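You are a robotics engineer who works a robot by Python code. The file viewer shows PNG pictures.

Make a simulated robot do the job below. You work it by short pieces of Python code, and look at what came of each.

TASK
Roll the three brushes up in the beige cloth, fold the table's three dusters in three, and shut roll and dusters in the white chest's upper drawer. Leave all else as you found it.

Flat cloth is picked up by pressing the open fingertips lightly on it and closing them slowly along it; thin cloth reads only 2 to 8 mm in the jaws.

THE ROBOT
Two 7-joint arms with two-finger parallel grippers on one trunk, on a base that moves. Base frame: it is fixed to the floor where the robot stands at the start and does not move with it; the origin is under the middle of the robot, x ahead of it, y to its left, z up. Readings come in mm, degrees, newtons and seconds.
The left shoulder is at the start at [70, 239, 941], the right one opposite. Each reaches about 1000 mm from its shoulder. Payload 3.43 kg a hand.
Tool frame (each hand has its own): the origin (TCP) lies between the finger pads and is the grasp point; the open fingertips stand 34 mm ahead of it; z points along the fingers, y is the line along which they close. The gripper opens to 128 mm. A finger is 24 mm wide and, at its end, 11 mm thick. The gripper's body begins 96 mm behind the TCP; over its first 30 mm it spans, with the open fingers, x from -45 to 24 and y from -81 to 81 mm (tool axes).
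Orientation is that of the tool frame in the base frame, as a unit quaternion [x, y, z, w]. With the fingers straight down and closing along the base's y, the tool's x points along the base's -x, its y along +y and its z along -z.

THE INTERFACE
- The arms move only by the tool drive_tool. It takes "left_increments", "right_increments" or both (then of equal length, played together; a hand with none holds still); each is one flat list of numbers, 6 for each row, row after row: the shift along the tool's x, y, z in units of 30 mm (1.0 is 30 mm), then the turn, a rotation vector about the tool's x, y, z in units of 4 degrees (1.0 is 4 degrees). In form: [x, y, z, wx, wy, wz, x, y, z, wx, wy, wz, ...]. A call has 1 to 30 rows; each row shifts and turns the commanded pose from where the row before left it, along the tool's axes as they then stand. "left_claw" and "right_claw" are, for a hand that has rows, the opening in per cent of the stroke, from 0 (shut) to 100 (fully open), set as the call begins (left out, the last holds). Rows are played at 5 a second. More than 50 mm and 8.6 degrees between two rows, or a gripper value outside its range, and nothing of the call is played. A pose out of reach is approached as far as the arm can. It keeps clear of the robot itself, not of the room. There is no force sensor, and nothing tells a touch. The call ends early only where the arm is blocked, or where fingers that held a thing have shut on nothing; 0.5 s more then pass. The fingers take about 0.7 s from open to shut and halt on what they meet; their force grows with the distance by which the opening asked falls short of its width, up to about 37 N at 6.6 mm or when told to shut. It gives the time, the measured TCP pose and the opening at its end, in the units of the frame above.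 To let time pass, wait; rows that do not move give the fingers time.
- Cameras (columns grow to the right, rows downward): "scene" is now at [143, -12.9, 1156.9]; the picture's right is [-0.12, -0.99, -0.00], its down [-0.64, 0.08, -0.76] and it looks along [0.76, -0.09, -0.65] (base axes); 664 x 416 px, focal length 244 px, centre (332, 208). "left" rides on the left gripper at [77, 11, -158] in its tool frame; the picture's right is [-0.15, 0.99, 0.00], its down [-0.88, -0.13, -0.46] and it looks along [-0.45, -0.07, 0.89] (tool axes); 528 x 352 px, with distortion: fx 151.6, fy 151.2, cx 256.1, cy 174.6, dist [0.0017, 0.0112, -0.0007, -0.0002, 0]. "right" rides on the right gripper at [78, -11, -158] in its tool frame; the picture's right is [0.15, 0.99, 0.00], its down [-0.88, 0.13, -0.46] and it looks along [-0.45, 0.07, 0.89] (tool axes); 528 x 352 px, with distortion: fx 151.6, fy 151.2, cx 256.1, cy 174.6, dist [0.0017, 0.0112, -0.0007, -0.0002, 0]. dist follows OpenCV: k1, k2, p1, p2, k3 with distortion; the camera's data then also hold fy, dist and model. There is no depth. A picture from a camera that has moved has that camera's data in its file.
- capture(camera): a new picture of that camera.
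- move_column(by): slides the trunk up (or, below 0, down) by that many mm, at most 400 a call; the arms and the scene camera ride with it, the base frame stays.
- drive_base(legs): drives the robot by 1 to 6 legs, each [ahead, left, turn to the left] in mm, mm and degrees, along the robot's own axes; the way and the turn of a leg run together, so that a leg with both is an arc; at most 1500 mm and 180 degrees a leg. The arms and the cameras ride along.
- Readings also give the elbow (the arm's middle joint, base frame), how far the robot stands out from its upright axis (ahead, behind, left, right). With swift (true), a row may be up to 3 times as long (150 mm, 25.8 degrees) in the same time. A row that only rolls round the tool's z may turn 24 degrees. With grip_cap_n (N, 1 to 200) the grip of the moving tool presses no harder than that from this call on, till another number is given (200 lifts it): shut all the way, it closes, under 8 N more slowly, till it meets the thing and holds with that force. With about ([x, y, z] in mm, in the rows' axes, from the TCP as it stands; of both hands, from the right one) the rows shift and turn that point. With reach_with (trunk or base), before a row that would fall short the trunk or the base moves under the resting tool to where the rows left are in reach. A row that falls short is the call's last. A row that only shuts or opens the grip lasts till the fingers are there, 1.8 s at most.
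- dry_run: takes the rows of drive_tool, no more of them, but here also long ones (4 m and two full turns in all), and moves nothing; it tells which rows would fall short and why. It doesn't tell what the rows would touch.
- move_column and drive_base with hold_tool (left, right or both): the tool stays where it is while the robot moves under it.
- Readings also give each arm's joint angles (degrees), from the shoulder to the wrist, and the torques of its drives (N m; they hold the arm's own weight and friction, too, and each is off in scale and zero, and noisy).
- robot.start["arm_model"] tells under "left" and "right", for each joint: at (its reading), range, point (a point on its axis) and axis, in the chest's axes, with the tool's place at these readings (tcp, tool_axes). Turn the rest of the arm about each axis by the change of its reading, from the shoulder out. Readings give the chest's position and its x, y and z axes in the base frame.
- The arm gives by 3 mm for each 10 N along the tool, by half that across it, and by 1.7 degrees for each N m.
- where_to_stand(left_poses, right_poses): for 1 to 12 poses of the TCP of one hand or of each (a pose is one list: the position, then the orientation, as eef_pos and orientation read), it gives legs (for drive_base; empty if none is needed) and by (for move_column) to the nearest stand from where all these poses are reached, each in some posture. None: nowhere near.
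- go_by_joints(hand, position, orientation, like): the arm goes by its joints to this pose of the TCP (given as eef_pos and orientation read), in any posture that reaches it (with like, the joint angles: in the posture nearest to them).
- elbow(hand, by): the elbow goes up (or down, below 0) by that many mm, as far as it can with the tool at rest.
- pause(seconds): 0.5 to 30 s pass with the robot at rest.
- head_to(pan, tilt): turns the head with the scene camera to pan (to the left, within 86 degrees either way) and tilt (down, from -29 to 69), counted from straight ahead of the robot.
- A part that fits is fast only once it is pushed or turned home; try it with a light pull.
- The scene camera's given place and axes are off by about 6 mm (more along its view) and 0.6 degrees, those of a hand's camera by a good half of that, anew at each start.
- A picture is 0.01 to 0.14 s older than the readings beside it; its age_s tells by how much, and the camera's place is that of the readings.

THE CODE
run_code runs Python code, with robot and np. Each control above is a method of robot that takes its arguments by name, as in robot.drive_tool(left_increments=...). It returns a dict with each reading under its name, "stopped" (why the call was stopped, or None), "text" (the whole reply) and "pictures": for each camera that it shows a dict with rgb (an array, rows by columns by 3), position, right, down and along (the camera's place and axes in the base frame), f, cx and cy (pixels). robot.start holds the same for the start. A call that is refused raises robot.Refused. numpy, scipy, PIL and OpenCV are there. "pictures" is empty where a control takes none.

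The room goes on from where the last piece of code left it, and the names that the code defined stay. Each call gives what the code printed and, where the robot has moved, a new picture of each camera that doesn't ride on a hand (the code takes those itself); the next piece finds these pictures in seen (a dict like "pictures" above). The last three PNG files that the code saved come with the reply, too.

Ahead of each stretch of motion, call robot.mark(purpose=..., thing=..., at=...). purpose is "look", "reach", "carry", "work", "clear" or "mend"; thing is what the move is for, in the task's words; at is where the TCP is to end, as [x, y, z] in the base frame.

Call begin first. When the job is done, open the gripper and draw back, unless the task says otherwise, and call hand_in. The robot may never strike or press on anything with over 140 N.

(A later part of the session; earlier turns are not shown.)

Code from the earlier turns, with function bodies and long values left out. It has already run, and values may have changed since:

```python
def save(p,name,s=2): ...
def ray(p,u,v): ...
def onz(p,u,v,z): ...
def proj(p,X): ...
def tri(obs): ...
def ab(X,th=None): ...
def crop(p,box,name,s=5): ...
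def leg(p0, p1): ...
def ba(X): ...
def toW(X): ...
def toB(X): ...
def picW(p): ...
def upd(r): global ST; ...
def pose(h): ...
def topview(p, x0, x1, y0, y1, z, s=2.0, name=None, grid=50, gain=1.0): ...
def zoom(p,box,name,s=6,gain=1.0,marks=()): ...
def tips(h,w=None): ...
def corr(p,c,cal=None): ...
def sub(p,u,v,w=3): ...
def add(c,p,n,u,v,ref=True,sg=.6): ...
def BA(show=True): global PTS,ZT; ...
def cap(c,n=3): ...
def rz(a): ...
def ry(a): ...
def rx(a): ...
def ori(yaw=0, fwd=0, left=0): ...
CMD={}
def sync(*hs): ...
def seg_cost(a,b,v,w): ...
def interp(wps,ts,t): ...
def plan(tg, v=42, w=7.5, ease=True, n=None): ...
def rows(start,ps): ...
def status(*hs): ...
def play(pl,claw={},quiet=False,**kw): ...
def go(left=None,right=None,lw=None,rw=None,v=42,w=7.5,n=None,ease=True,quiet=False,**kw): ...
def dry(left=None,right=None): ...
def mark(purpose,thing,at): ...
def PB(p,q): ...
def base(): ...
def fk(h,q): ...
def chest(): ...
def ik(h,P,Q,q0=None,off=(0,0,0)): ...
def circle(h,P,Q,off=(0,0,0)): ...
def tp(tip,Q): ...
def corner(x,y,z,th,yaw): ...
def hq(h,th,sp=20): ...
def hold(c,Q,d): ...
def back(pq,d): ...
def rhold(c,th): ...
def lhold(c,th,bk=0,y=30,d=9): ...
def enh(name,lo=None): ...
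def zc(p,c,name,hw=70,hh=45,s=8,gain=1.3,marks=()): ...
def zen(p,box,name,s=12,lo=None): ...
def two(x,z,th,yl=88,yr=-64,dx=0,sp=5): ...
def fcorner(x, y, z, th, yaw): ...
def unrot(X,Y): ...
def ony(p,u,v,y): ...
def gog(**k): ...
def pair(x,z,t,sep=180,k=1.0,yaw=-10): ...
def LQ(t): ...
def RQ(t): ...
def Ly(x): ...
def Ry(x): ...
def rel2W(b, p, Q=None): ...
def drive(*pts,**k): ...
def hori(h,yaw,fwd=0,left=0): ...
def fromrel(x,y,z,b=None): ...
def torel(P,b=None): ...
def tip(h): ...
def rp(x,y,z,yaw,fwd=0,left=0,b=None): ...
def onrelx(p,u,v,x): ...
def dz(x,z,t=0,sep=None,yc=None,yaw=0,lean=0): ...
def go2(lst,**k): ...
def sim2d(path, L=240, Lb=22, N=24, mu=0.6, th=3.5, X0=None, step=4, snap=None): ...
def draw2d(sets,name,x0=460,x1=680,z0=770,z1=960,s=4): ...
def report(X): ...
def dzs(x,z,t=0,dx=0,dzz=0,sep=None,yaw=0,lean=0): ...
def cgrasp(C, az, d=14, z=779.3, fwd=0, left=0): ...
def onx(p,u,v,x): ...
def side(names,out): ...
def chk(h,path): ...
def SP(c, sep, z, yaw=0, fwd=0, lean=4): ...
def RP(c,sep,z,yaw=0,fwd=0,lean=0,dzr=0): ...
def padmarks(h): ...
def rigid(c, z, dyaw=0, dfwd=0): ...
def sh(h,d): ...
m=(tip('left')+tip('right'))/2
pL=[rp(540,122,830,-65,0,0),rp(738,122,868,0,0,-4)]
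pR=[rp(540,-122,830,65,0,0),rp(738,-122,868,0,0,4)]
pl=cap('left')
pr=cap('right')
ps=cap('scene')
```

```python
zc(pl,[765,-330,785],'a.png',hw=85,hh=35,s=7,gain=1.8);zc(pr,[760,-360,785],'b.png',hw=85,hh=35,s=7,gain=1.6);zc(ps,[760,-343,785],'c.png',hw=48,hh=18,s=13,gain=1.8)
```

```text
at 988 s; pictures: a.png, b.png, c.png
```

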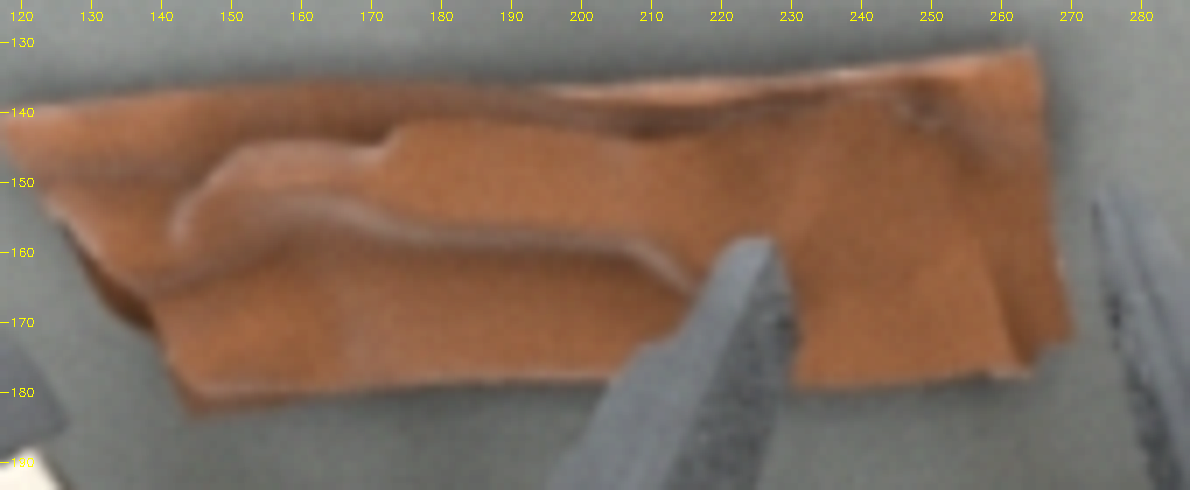

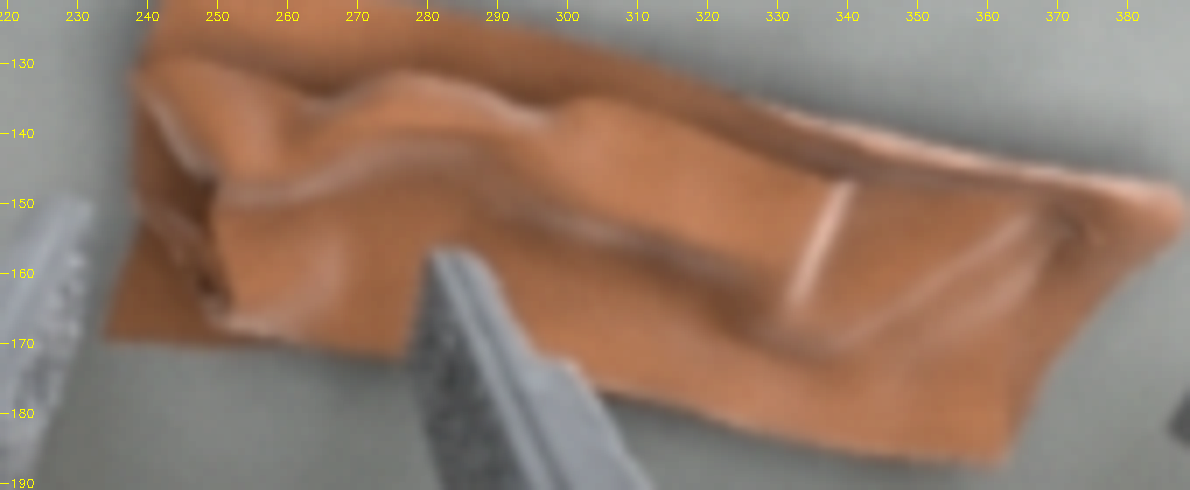

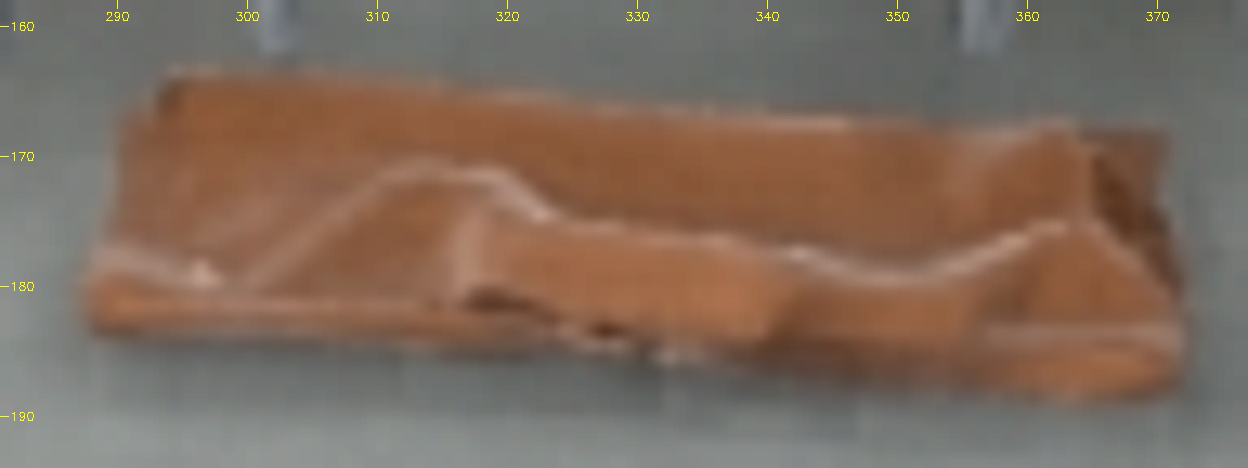

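```python
cB=(761.5,-343.5);yB=-3.8
mark('reach','brown duster',[770,-222,815])
go2([SP(cB,245,804,yB)],v=35,quiet=True)
go2([SP(cB,245,780.4,yB)],n=4)
print(tip('left'),tip('right'))
pl=cap('left');pr=cap('right')
zc(pl,[770,-222,780],'a.png',hw=70,hh=45,s=5,gain=1.6);zc(pr,[754,-465,780],'b.png',hw=70,hh=45,s=5,gain=1.4);side(['a.png','b.png'],'ab.png')
```

```text
left P [ 769.9 -219.5  817.3] err [ 0.1 -0.6  3. ] ang 0.4 w 61.6 q [  84   15 -105   56   97  -70   36] elb [ 501.  -17. 1154.]
right P [ 753.9 -468.4  816.4] err [ 0.7 -0.3  2.1] ang 0.2 w 61.8 q [ 75  20 -87  63  81 -79  47] elb [ 486. -693. 1107.]
[ 769.8 -221.8  783.4] [ 754.1 -466.   782.5]
at 991 s; pictures: scene, ab.png
```

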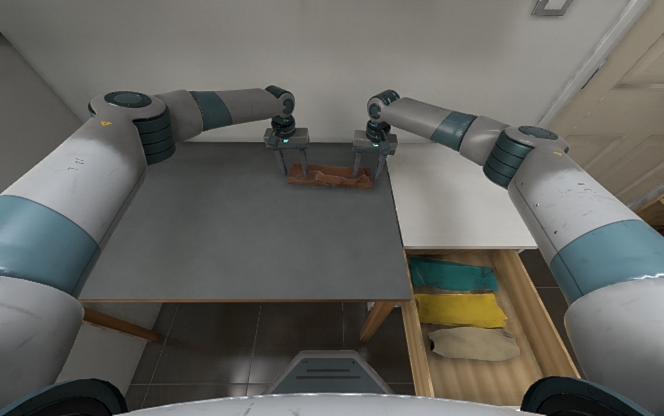

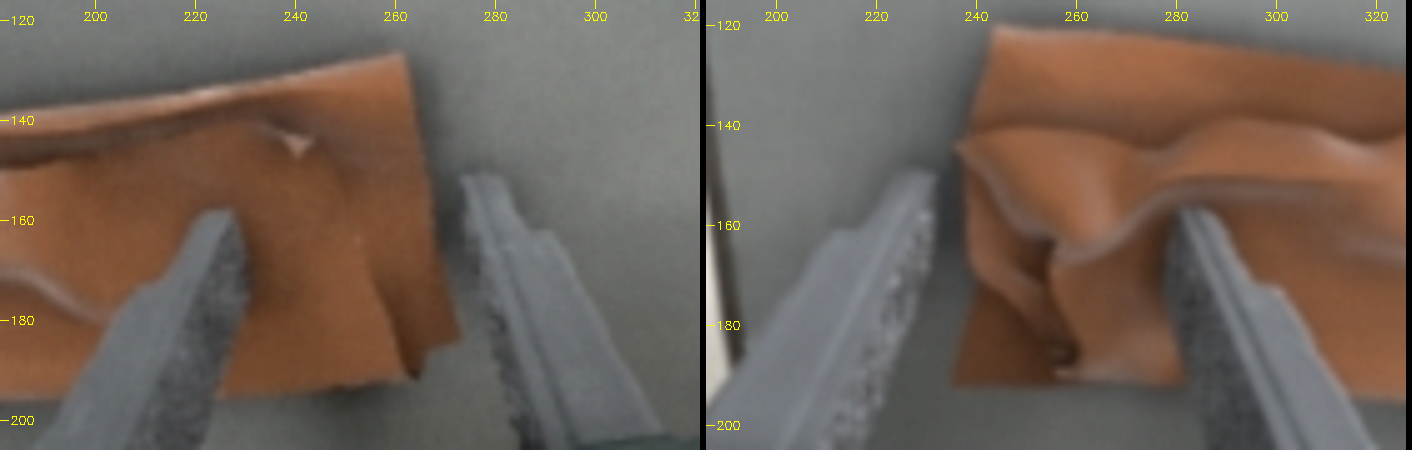

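```python
mark('work','brown duster',[768,-244,815])
go2([SP(cB,218,780.2,yB)],lw=34,rw=34,n=3,grip_cap_n=20)
gog(left=[SP(cB,199,780.0,yB)[0]],right=[SP(cB,199,780.0,yB)[1]],lw=0,rw=0,n=5,ease=False,grip_cap_n=10)
gog(left=[SP(cB,199,783,yB)[0]],right=[SP(cB,199,783,yB)[1]],n=4,ease=False)
pl=cap('left');pr=cap('right')
zc(pl,[768,-244,780],'a.png',hw=70,hh=45,s=5,gain=1.6);zc(pr,[755,-443,780],'b.png',hw=70,hh=45,s=5,gain=1.4);side(['a.png','b.png'],'ab.png')
```

```text
left P [ 769.6 -230.1  816.3] err [0.8 2.3 2.2] ang 0.8 w 40.4 q [  83   14 -105   55   97  -70   37] elb [ 503.  -28. 1153.]
right P [ 754.2 -455.6  815.1] err [ 0.1 -1.   1. ] ang 0.5 w 35.5 q [ 76  18 -88  62  82 -79  48] elb [ 490. -680. 1111.]
left P [ 768.7 -243.8  816. ] err [ 0.4 -1.9  2.1] ang 0.2 w 5.5 q [  83   13 -104   55   97  -70   37] elb [ 503.  -34. 1151.]
right P [ 754.4 -445.5  815.3] err [-0.4 -0.3  1.4] ang 0.1 w 3.9 q [ 76  17 -88  62  82 -78  48] elb [ 491. -674. 1109.]
left P [ 768.6 -242.7  816.4] err [ 0.4 -0.9 -0.5] ang 0.2 w 4.0 q [  83   13 -104   55   97  -71   37] elb [ 504.  -33. 1151.]
right P [ 754.5 -445.3  816.7] err [-0.2 -0.2 -0.2] ang 0.1 w 4.0 q [ 76  17 -88  62  82 -79  49] elb [ 491. -675. 1110.]
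at 996 s; pictures: scene, ab.png
```

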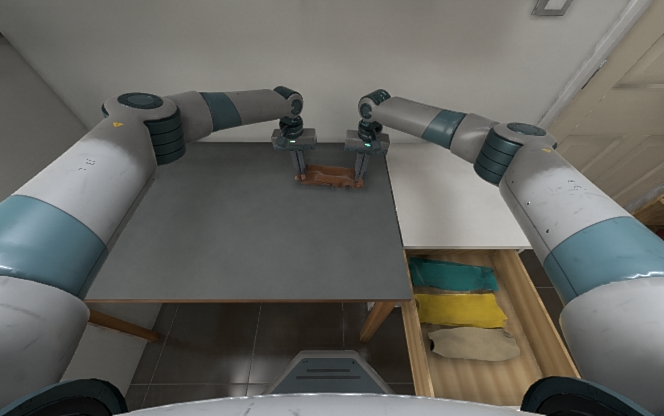

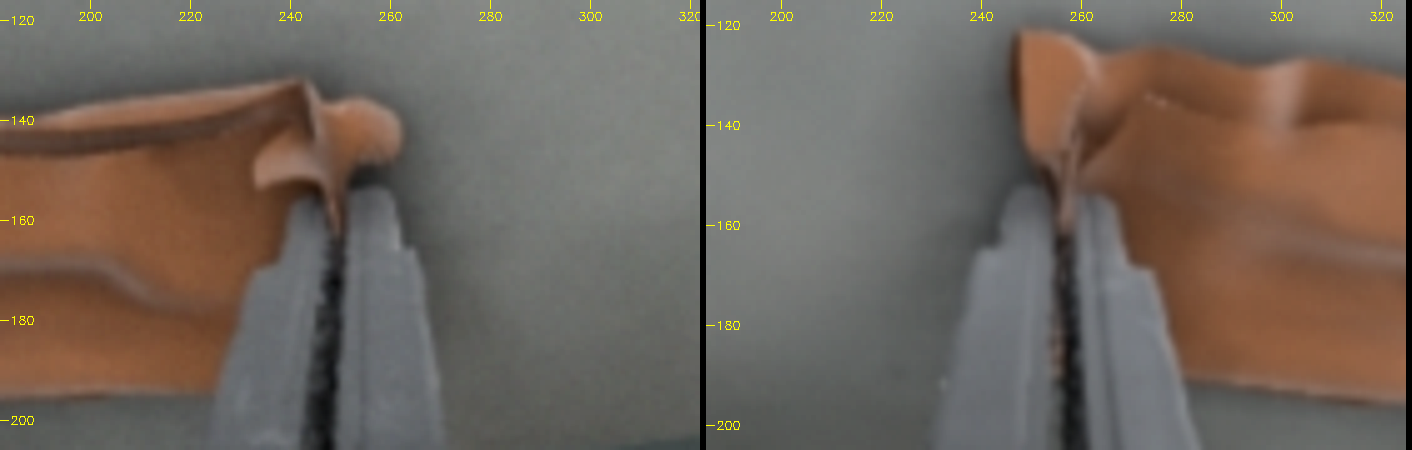

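```python
mark('carry','brown duster',[175,-656,636])
gog(left=[SP(cB,200,792,yB)[0],SP((745,-342),203,835,-2)[0]],right=[SP(cB,200,792,yB)[1],SP((745,-342),203,835,-2)[1]],n=7,grip_cap_n=12)
pl=cap('left');pr=cap('right');ps=cap('scene')
zc(pl,[745,-285,830],'a.png',hw=100,hh=60,s=4,gain=1.6);zc(pr,[745,-400,830],'b.png',hw=100,hh=60,s=4,gain=1.4);side(['a.png','b.png'],'ab.png');zc(ps,[745,-342,820],'c.png',hw=60,hh=35,s=10,gain=1.6)
```

```text
left P [ 748.7 -238.6  868. ] err [ 0.1 -0.4 -0.9] ang 0.1 w 4.0 q [  88   18 -105   66   97  -72   45] elb [ 501.   -2. 1190.]
right P [ 741.8 -445.7  868.2] err [ 0.4  0.1 -0.7] ang 0.1 w 3.9 q [ 79  20 -86  69  83 -83  51] elb [ 491. -695. 1135.]
at 998 s; pictures: scene, ab.png, c.png
```

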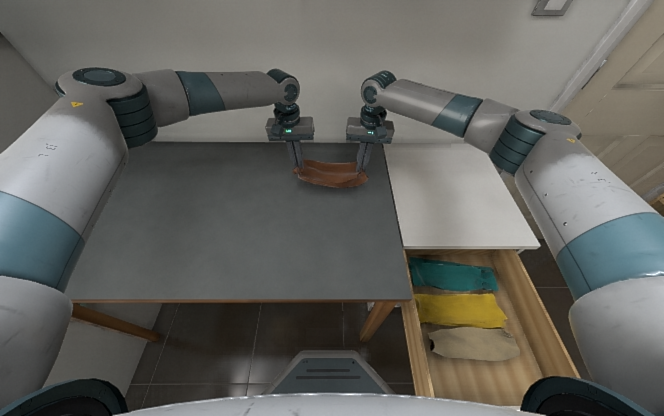

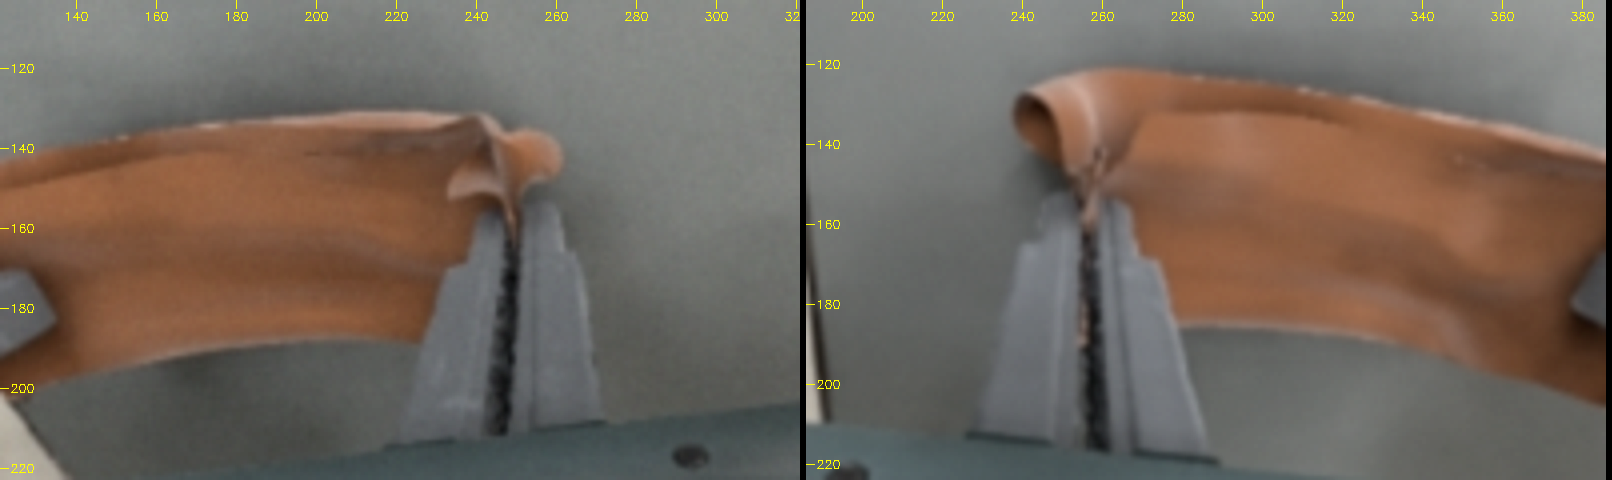

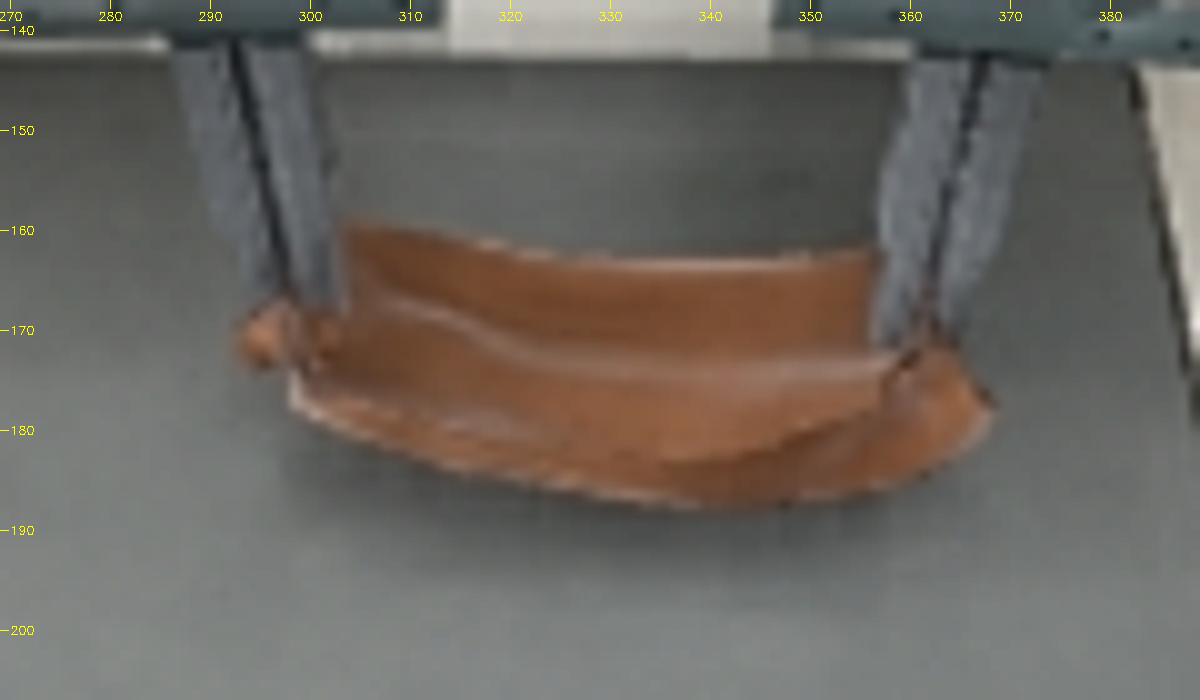

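```python
gog(left=[SP((700,-341),211,872,0,0,2)[0]],right=[SP((700,-341),211,872,0,0,2)[1]],n=5)
pl=cap('left');pr=cap('right');ps=cap('scene')
zc(pl,[700,-285,860],'a.png',hw=100,hh=60,s=4,gain=1.6);zc(pr,[700,-400,860],'b.png',hw=100,hh=60,s=4,gain=1.4);side(['a.png','b.png'],'ab.png');zc(ps,[700,-342,850],'c.png',hw=60,hh=35,s=10,gain=1.6)
```

```text
left P [ 700.2 -234.6  905.3] err [ 0.2 -0.3 -0.7] ang 0.1 w 4.0 q [  93   22 -105   81   96  -75   57] elb [ 491.   33. 1221.]
right P [ 700.4 -447.1  905.1] err [ 0.4  0.6 -0.9] ang 0.2 w 3.9 q [ 82  24 -87  81  84 -87  58] elb [ 487. -722. 1157.]
at 1000 s; pictures: scene, ab.png, c.png
```

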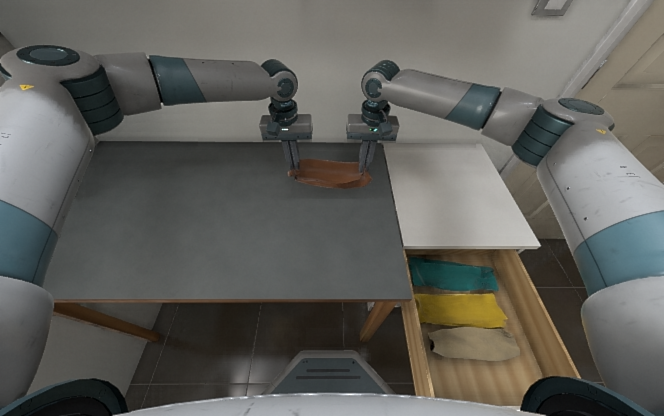

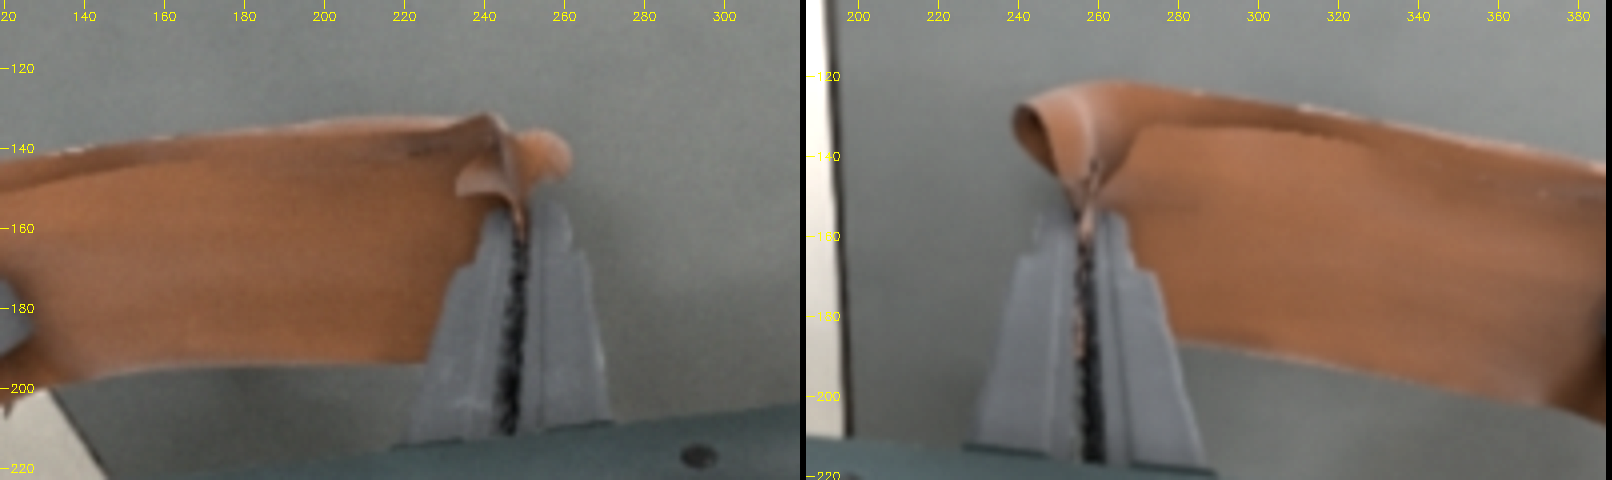

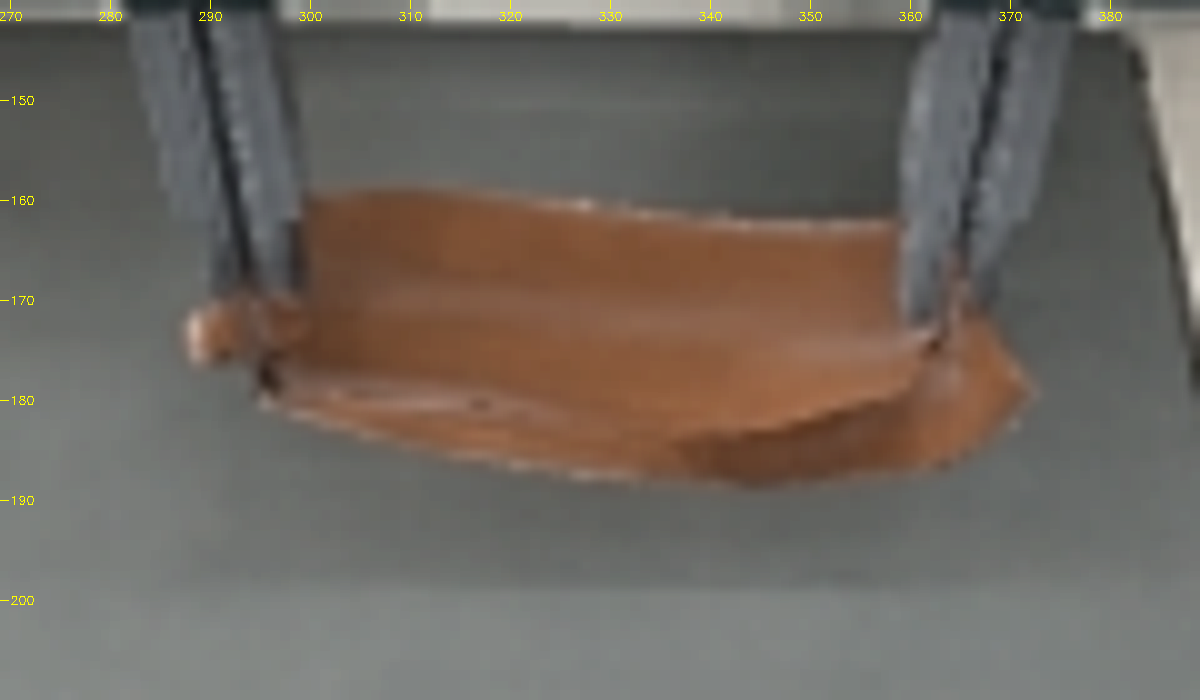

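```python
drive([-200,-430,0],[-312,-752,0])
status();print(tip('left')-tip('right'))
path=[SP((255,-757),211,835,0,0,1),SP((186,-757),212,760,0,0,0),SP((180,-757),212,680,0,0,0)]
dry(left=[a for a,b in path],right=[b for a,b in path])
go2(path,v=32)
pl=cap('left');pr=cap('right');ps=cap('scene')
topview(pl,90,290,-940,-570,670,s=3,name='a.png',gain=1.4);topview(pr,90,290,-940,-570,670,s=3,name='b.png',gain=1.2);zc(ps,[200,-756,660],'c.png',hw=70,hh=45,s=8)
```

```text
base [-312.9 -751.7   -0.1] None
left P [ 374.2 -648.4  905.5] err [0. 0. 0.] ang 0.0 w 4.0 q [  93   22 -105   81   96  -75   57] elb [ 167. -379. 1221.]
right P [ 372.6 -861.   905.6] err [0. 0. 0.] ang 0.0 w 3.9 q [ 82  24 -87  81  84 -87  58] elb [  157. -1134.  1158.]
[  1.6 210.2  -0.1]
every row is in reach
left P [ 179.6 -650.5  714. ] err [-0.4  0.5  0. ] ang 0.4 w 4.0 q [  78   26 -117  108   68  -63   90] elb [ 145. -352. 1112.]
right P [ 180.1 -862.2  713.5] err [ 0.1  0.8 -0.5] ang 0.3 w 3.9 q [ 64  31 -98 108  61 -78  82] elb [  101. -1181.  1038.]
at 1006 s; pictures: scene, a.png, b.png, c.png
```

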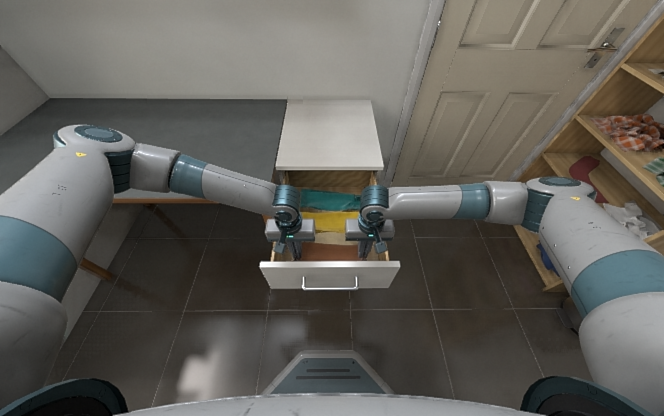

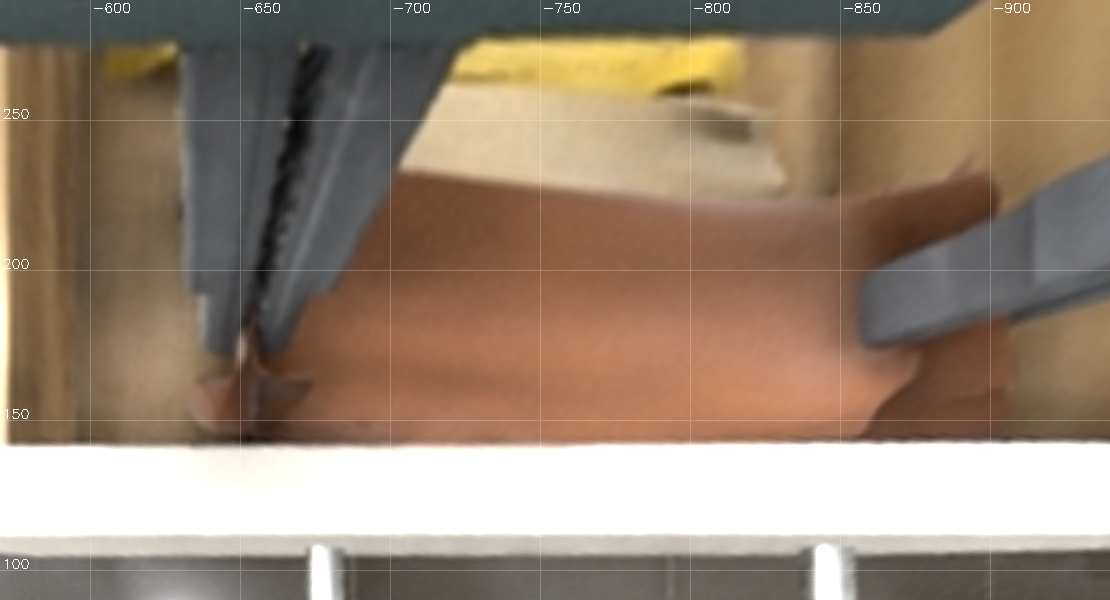

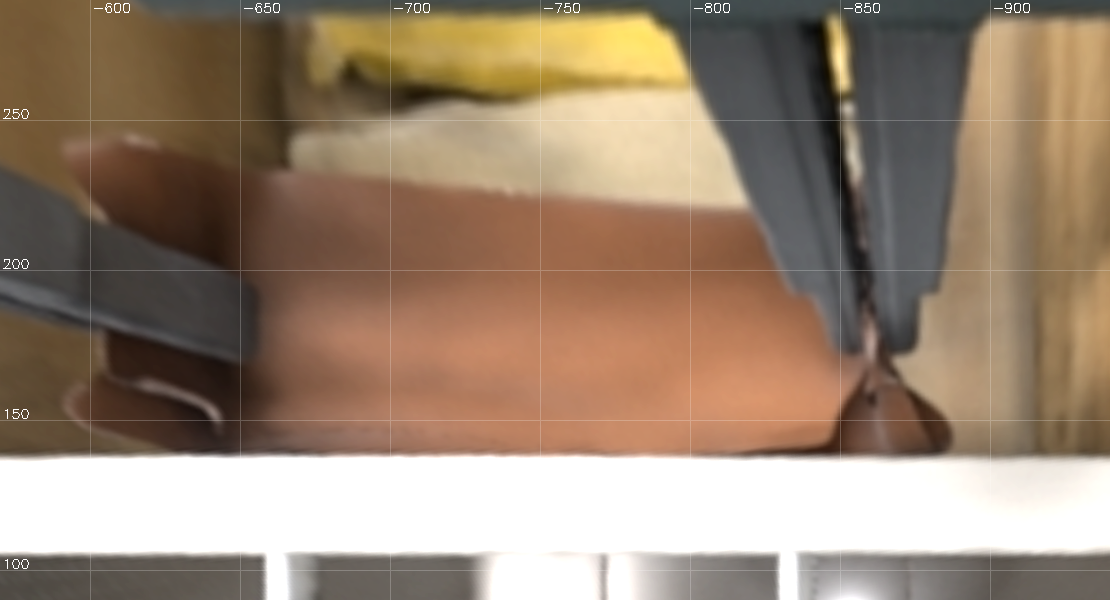

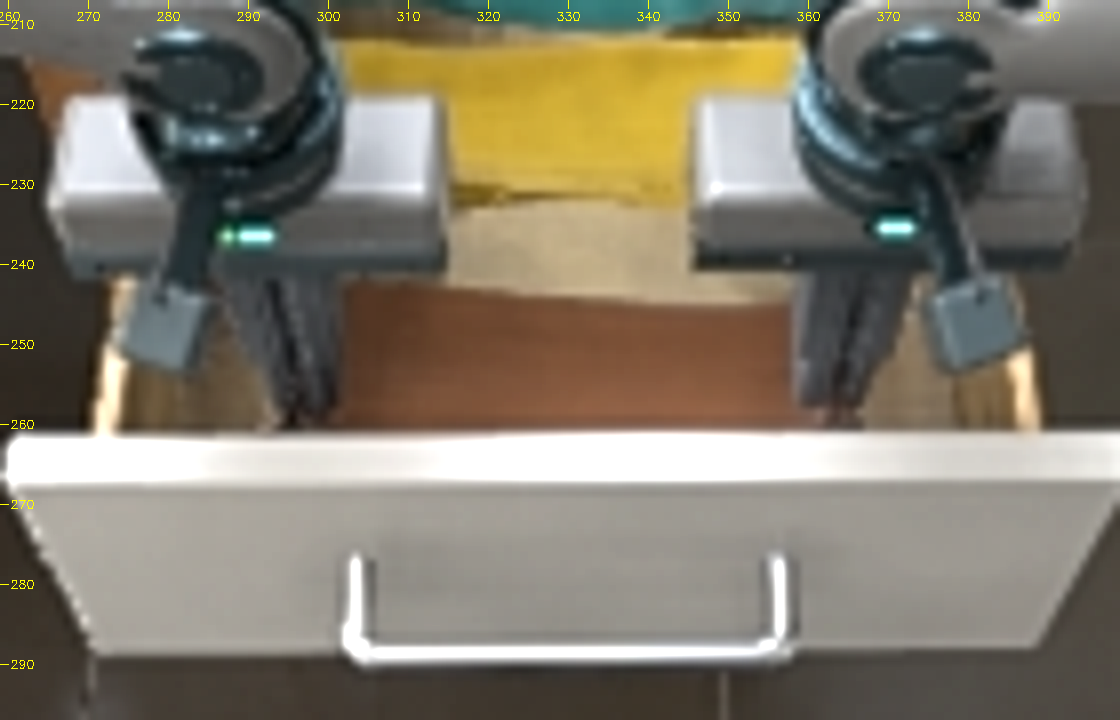

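```python
mark('carry','brown duster',[173,-651,640])
go2([SP((174,-757),212,635,3,0,0),SP((178,-757),212,605,3,0,0)],v=18)
mark('clear','brown duster',[175,-630,760])
a,b=SP((178,-757),258,606.5,3,0,-6)
gog(left=[a],right=[b],lw=52,rw=52,n=4,ease=False,grip_cap_n=30)
pl=cap('left');pr=cap('right');ps=cap('scene')
topview(pl,110,290,-940,-570,603,s=3,name='a.png',gain=1.6);topview(pr,110,290,-940,-570,603,s=3,name='b.png',gain=1.4)
```

```text
left P [ 172.6 -651.   638.8] err [ 0.2  0.2 -0.2] ang 0.4 w 4.0 q [  71   23 -119  100   63  -59   92] elb [ 136. -369. 1062.]
right P [ 184.4 -861.6  640.9] err [0.8 1.2 1.9] ang 0.1 w 4.0 q [  60   28 -101   98   58  -71   76] elb [   93. -1163.  1006.]
left P [ 170.9 -631.5  640. ] err [-0.6  0.2 -0.3] ang 0.1 w 51.6 q [  72   22 -120  100   63  -64   93] elb [ 140. -376. 1066.]
right P [ 184.9 -881.9  640.3] err [ 0.4  0.3 -0. ] ang 0.2 w 51.8 q [  61   27 -103   98   57  -76   77] elb [   97. -1158.  1009.]
at 1010 s; pictures: scene, a.png, b.png
```

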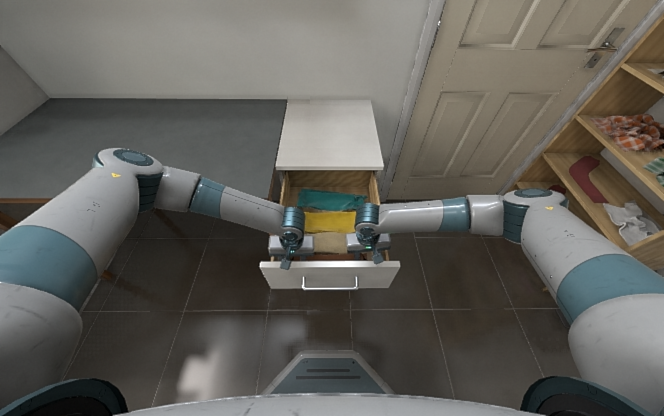

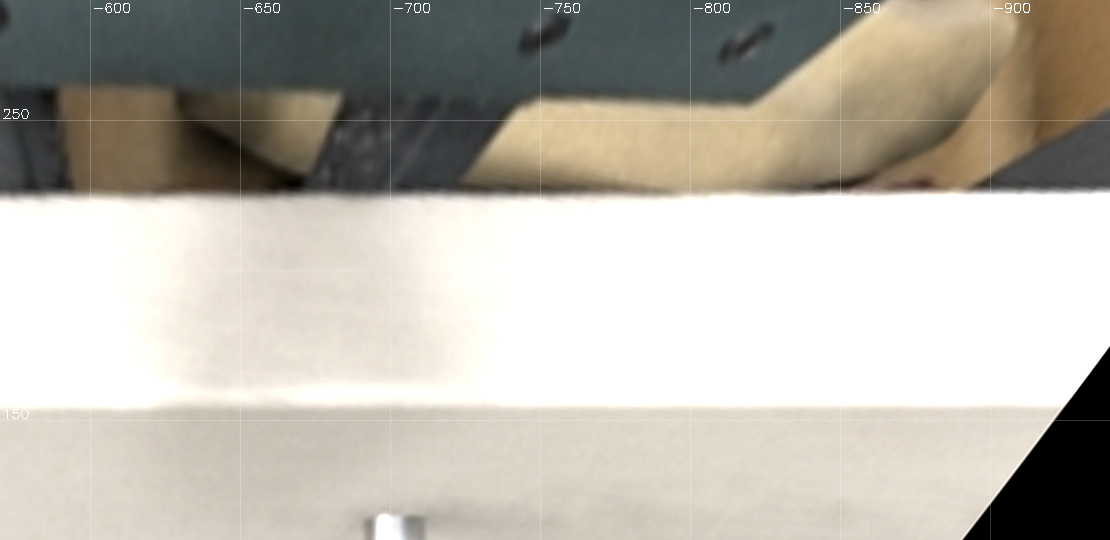

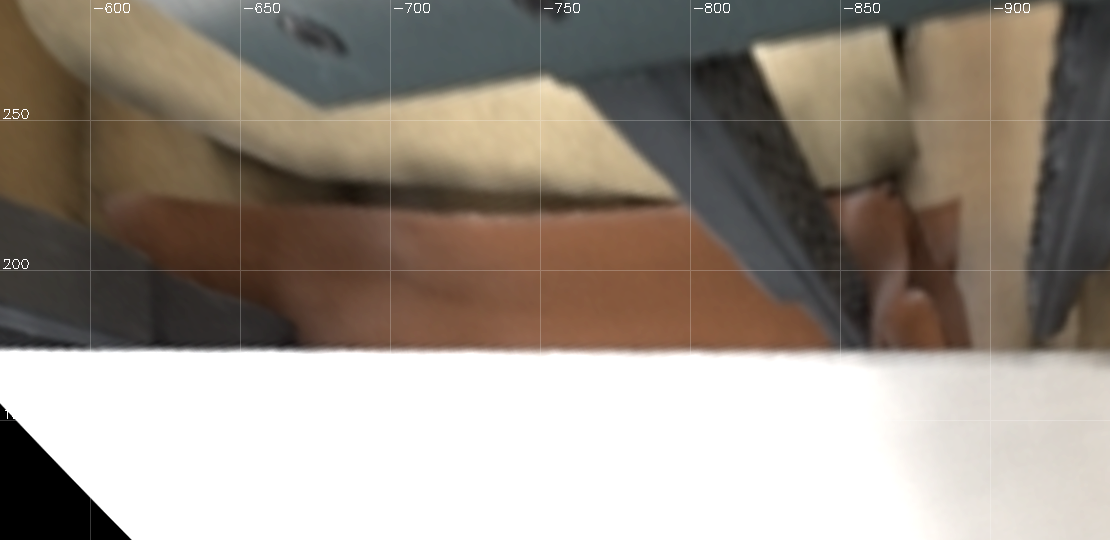

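```python
a,b=SP((179,-757),266,625,3,0,-7);a2,b2=SP((222,-757),240,725,0,0,-1)
go(left=[a,a2],right=[b,b2],v=30,quiet=True)
pl=cap('left');pr=cap('right');ps=cap('scene')
topview(pl,110,330,-940,-570,603,s=3,name='a.png',gain=1.6);topview(pr,110,330,-940,-570,603,s=3,name='b.png',gain=1.4)
```

```text
at 1011 s; pictures: scene, a.png, b.png
```

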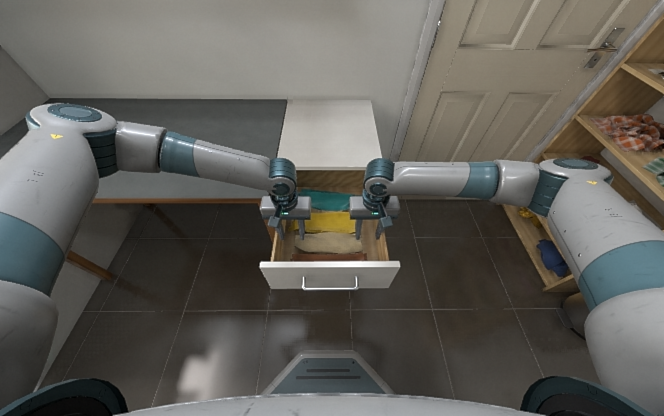

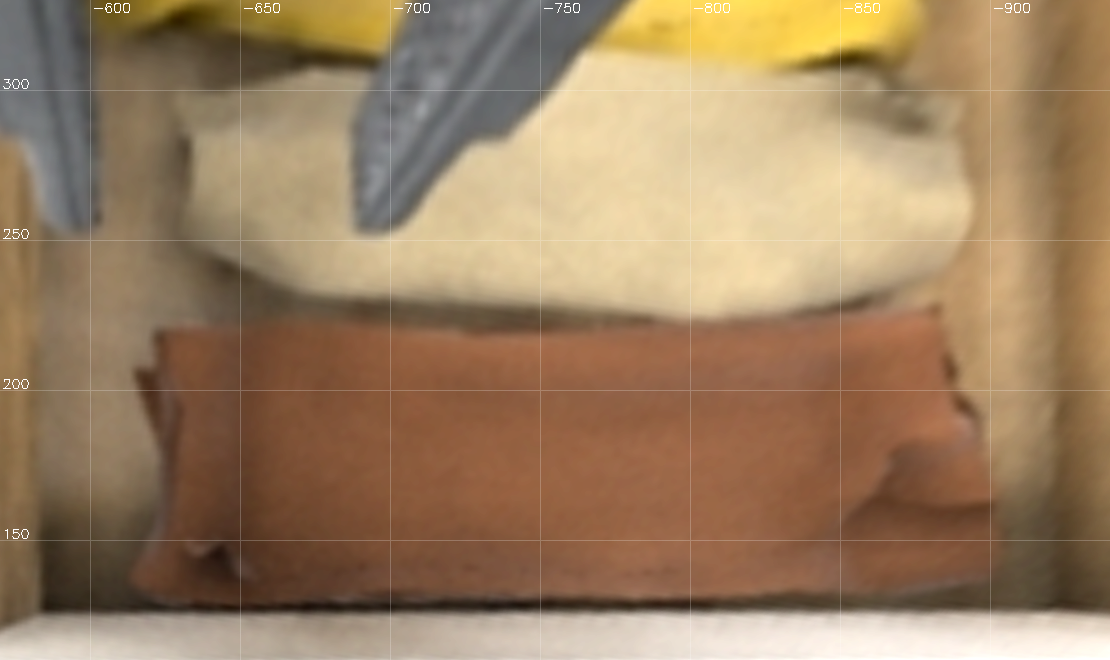

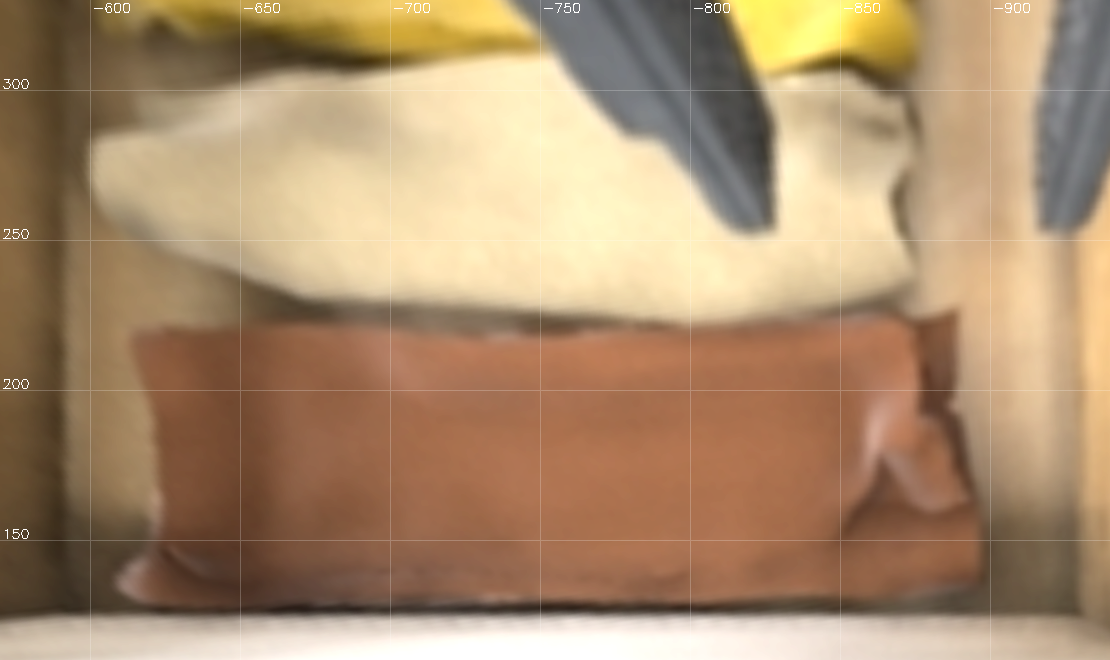

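```python
QP=ori(0,42,0)
pR=[tp([205,-865,800],ori(0,4,0)),tp([120,-810,810],ori(0,18,0)),tp([72,-770,770],ori(0,34,0)),tp([80,-760,726],QP)]
pL=[tp([225,-625,800],ori(0,0,0)),tp([240,-580,850],ori(0,4,0)),tp([250,-545,875],ori(0,8,0)),tp([255,-525,885],ori(0,10,0))]
dry(left=pL,right=pR);chk('right',pR+[tp([x,-760,726],QP) for x in(200,350,490)])
dry(right=pR+[tp([x,-760,726],QP) for x in(200,350,490)])
save(pl,'l.png');save(pr,'r.png')
```

```text
every row is in reach
   [ 74.  33. -93. 116.  69. -85.  84.] 0.0 [  121. -1195.  1106.]
   [  69.   24.  -97.  136.   49. -100.  110.] 0.0 [  134. -1134.  1061.]
   [  66.    8. -118.  138.   27. -112.  132.] 0.0 [  145. -1021.  1025.]
   [  65.    2. -130.  130.   17. -112.  139.] 0.0 [ 140. -982. 1012.]
   [  74.    9. -126.  120.   21.  -93.  130.] 0.0 [  165. -1027.  1075.]
   [  79.   11. -123.   99.   27.  -71.  117.] 0.0 [  174. -1041.  1115.]
   [  80.    6. -122.   72.   37.  -52.  101.] 0.0 [  177. -1007.  1116.]
every row is in reach
at 1011 s; pictures: scene, l.png, r.png
```

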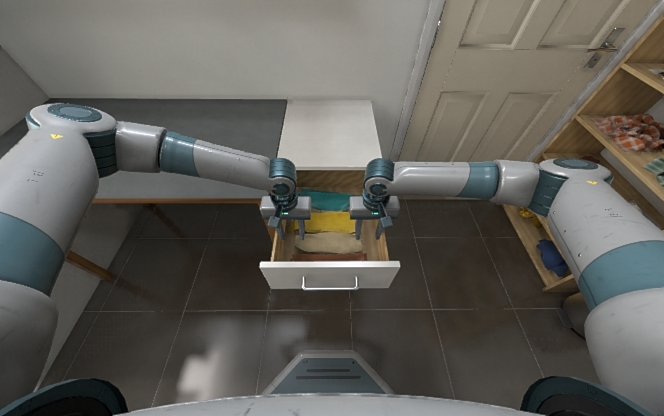

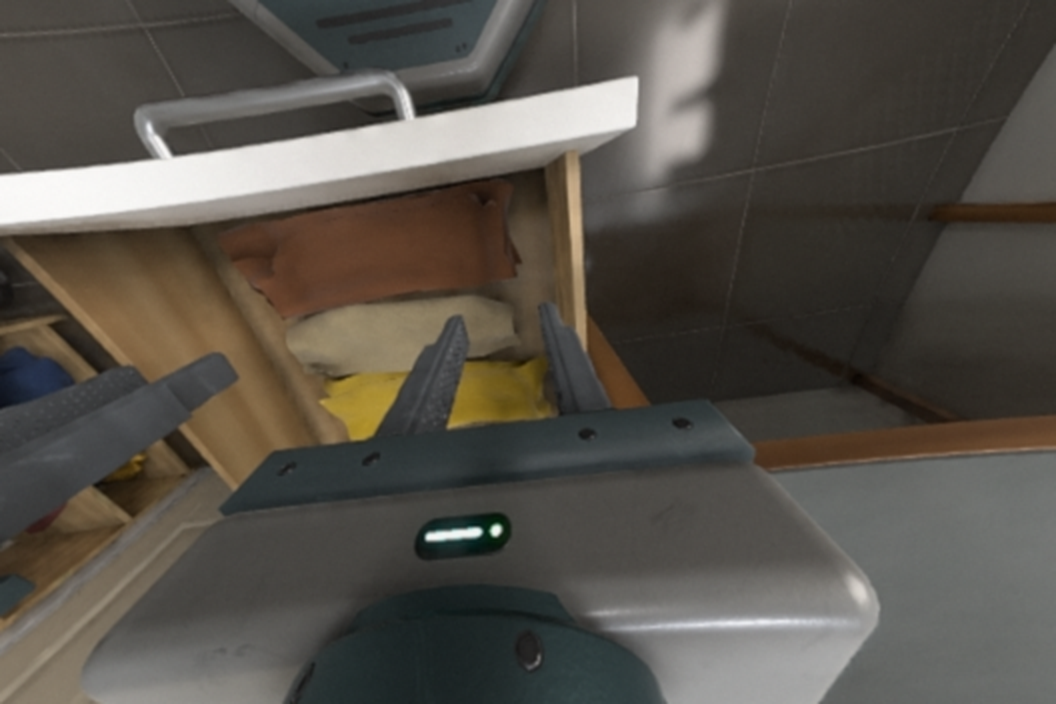

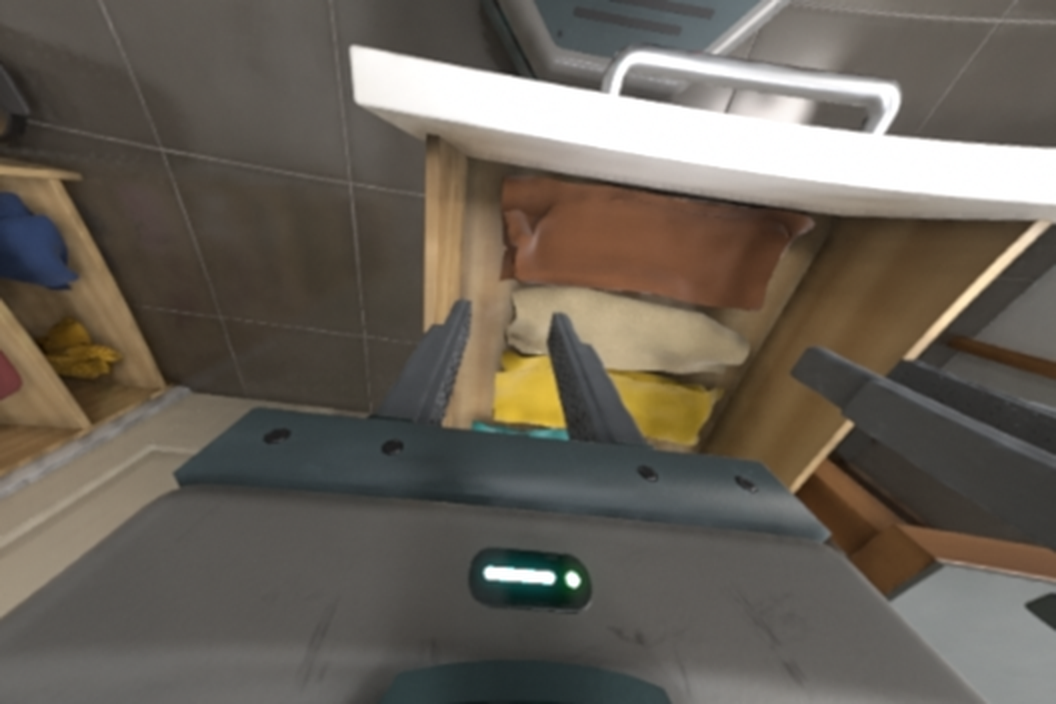

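```python
zc(pl,[350,-630,605],'a.png',hw=35,hh=25,s=14,gain=1.7);zc(pr,[350,-640,605],'b.png',hw=35,hh=25,s=14,gain=1.5);zc(ps,[380,-756,610],'c.png',hw=45,hh=38,s=12,gain=1.4)
```

```text
at 1011 s; pictures: a.png, b.png, c.png
```

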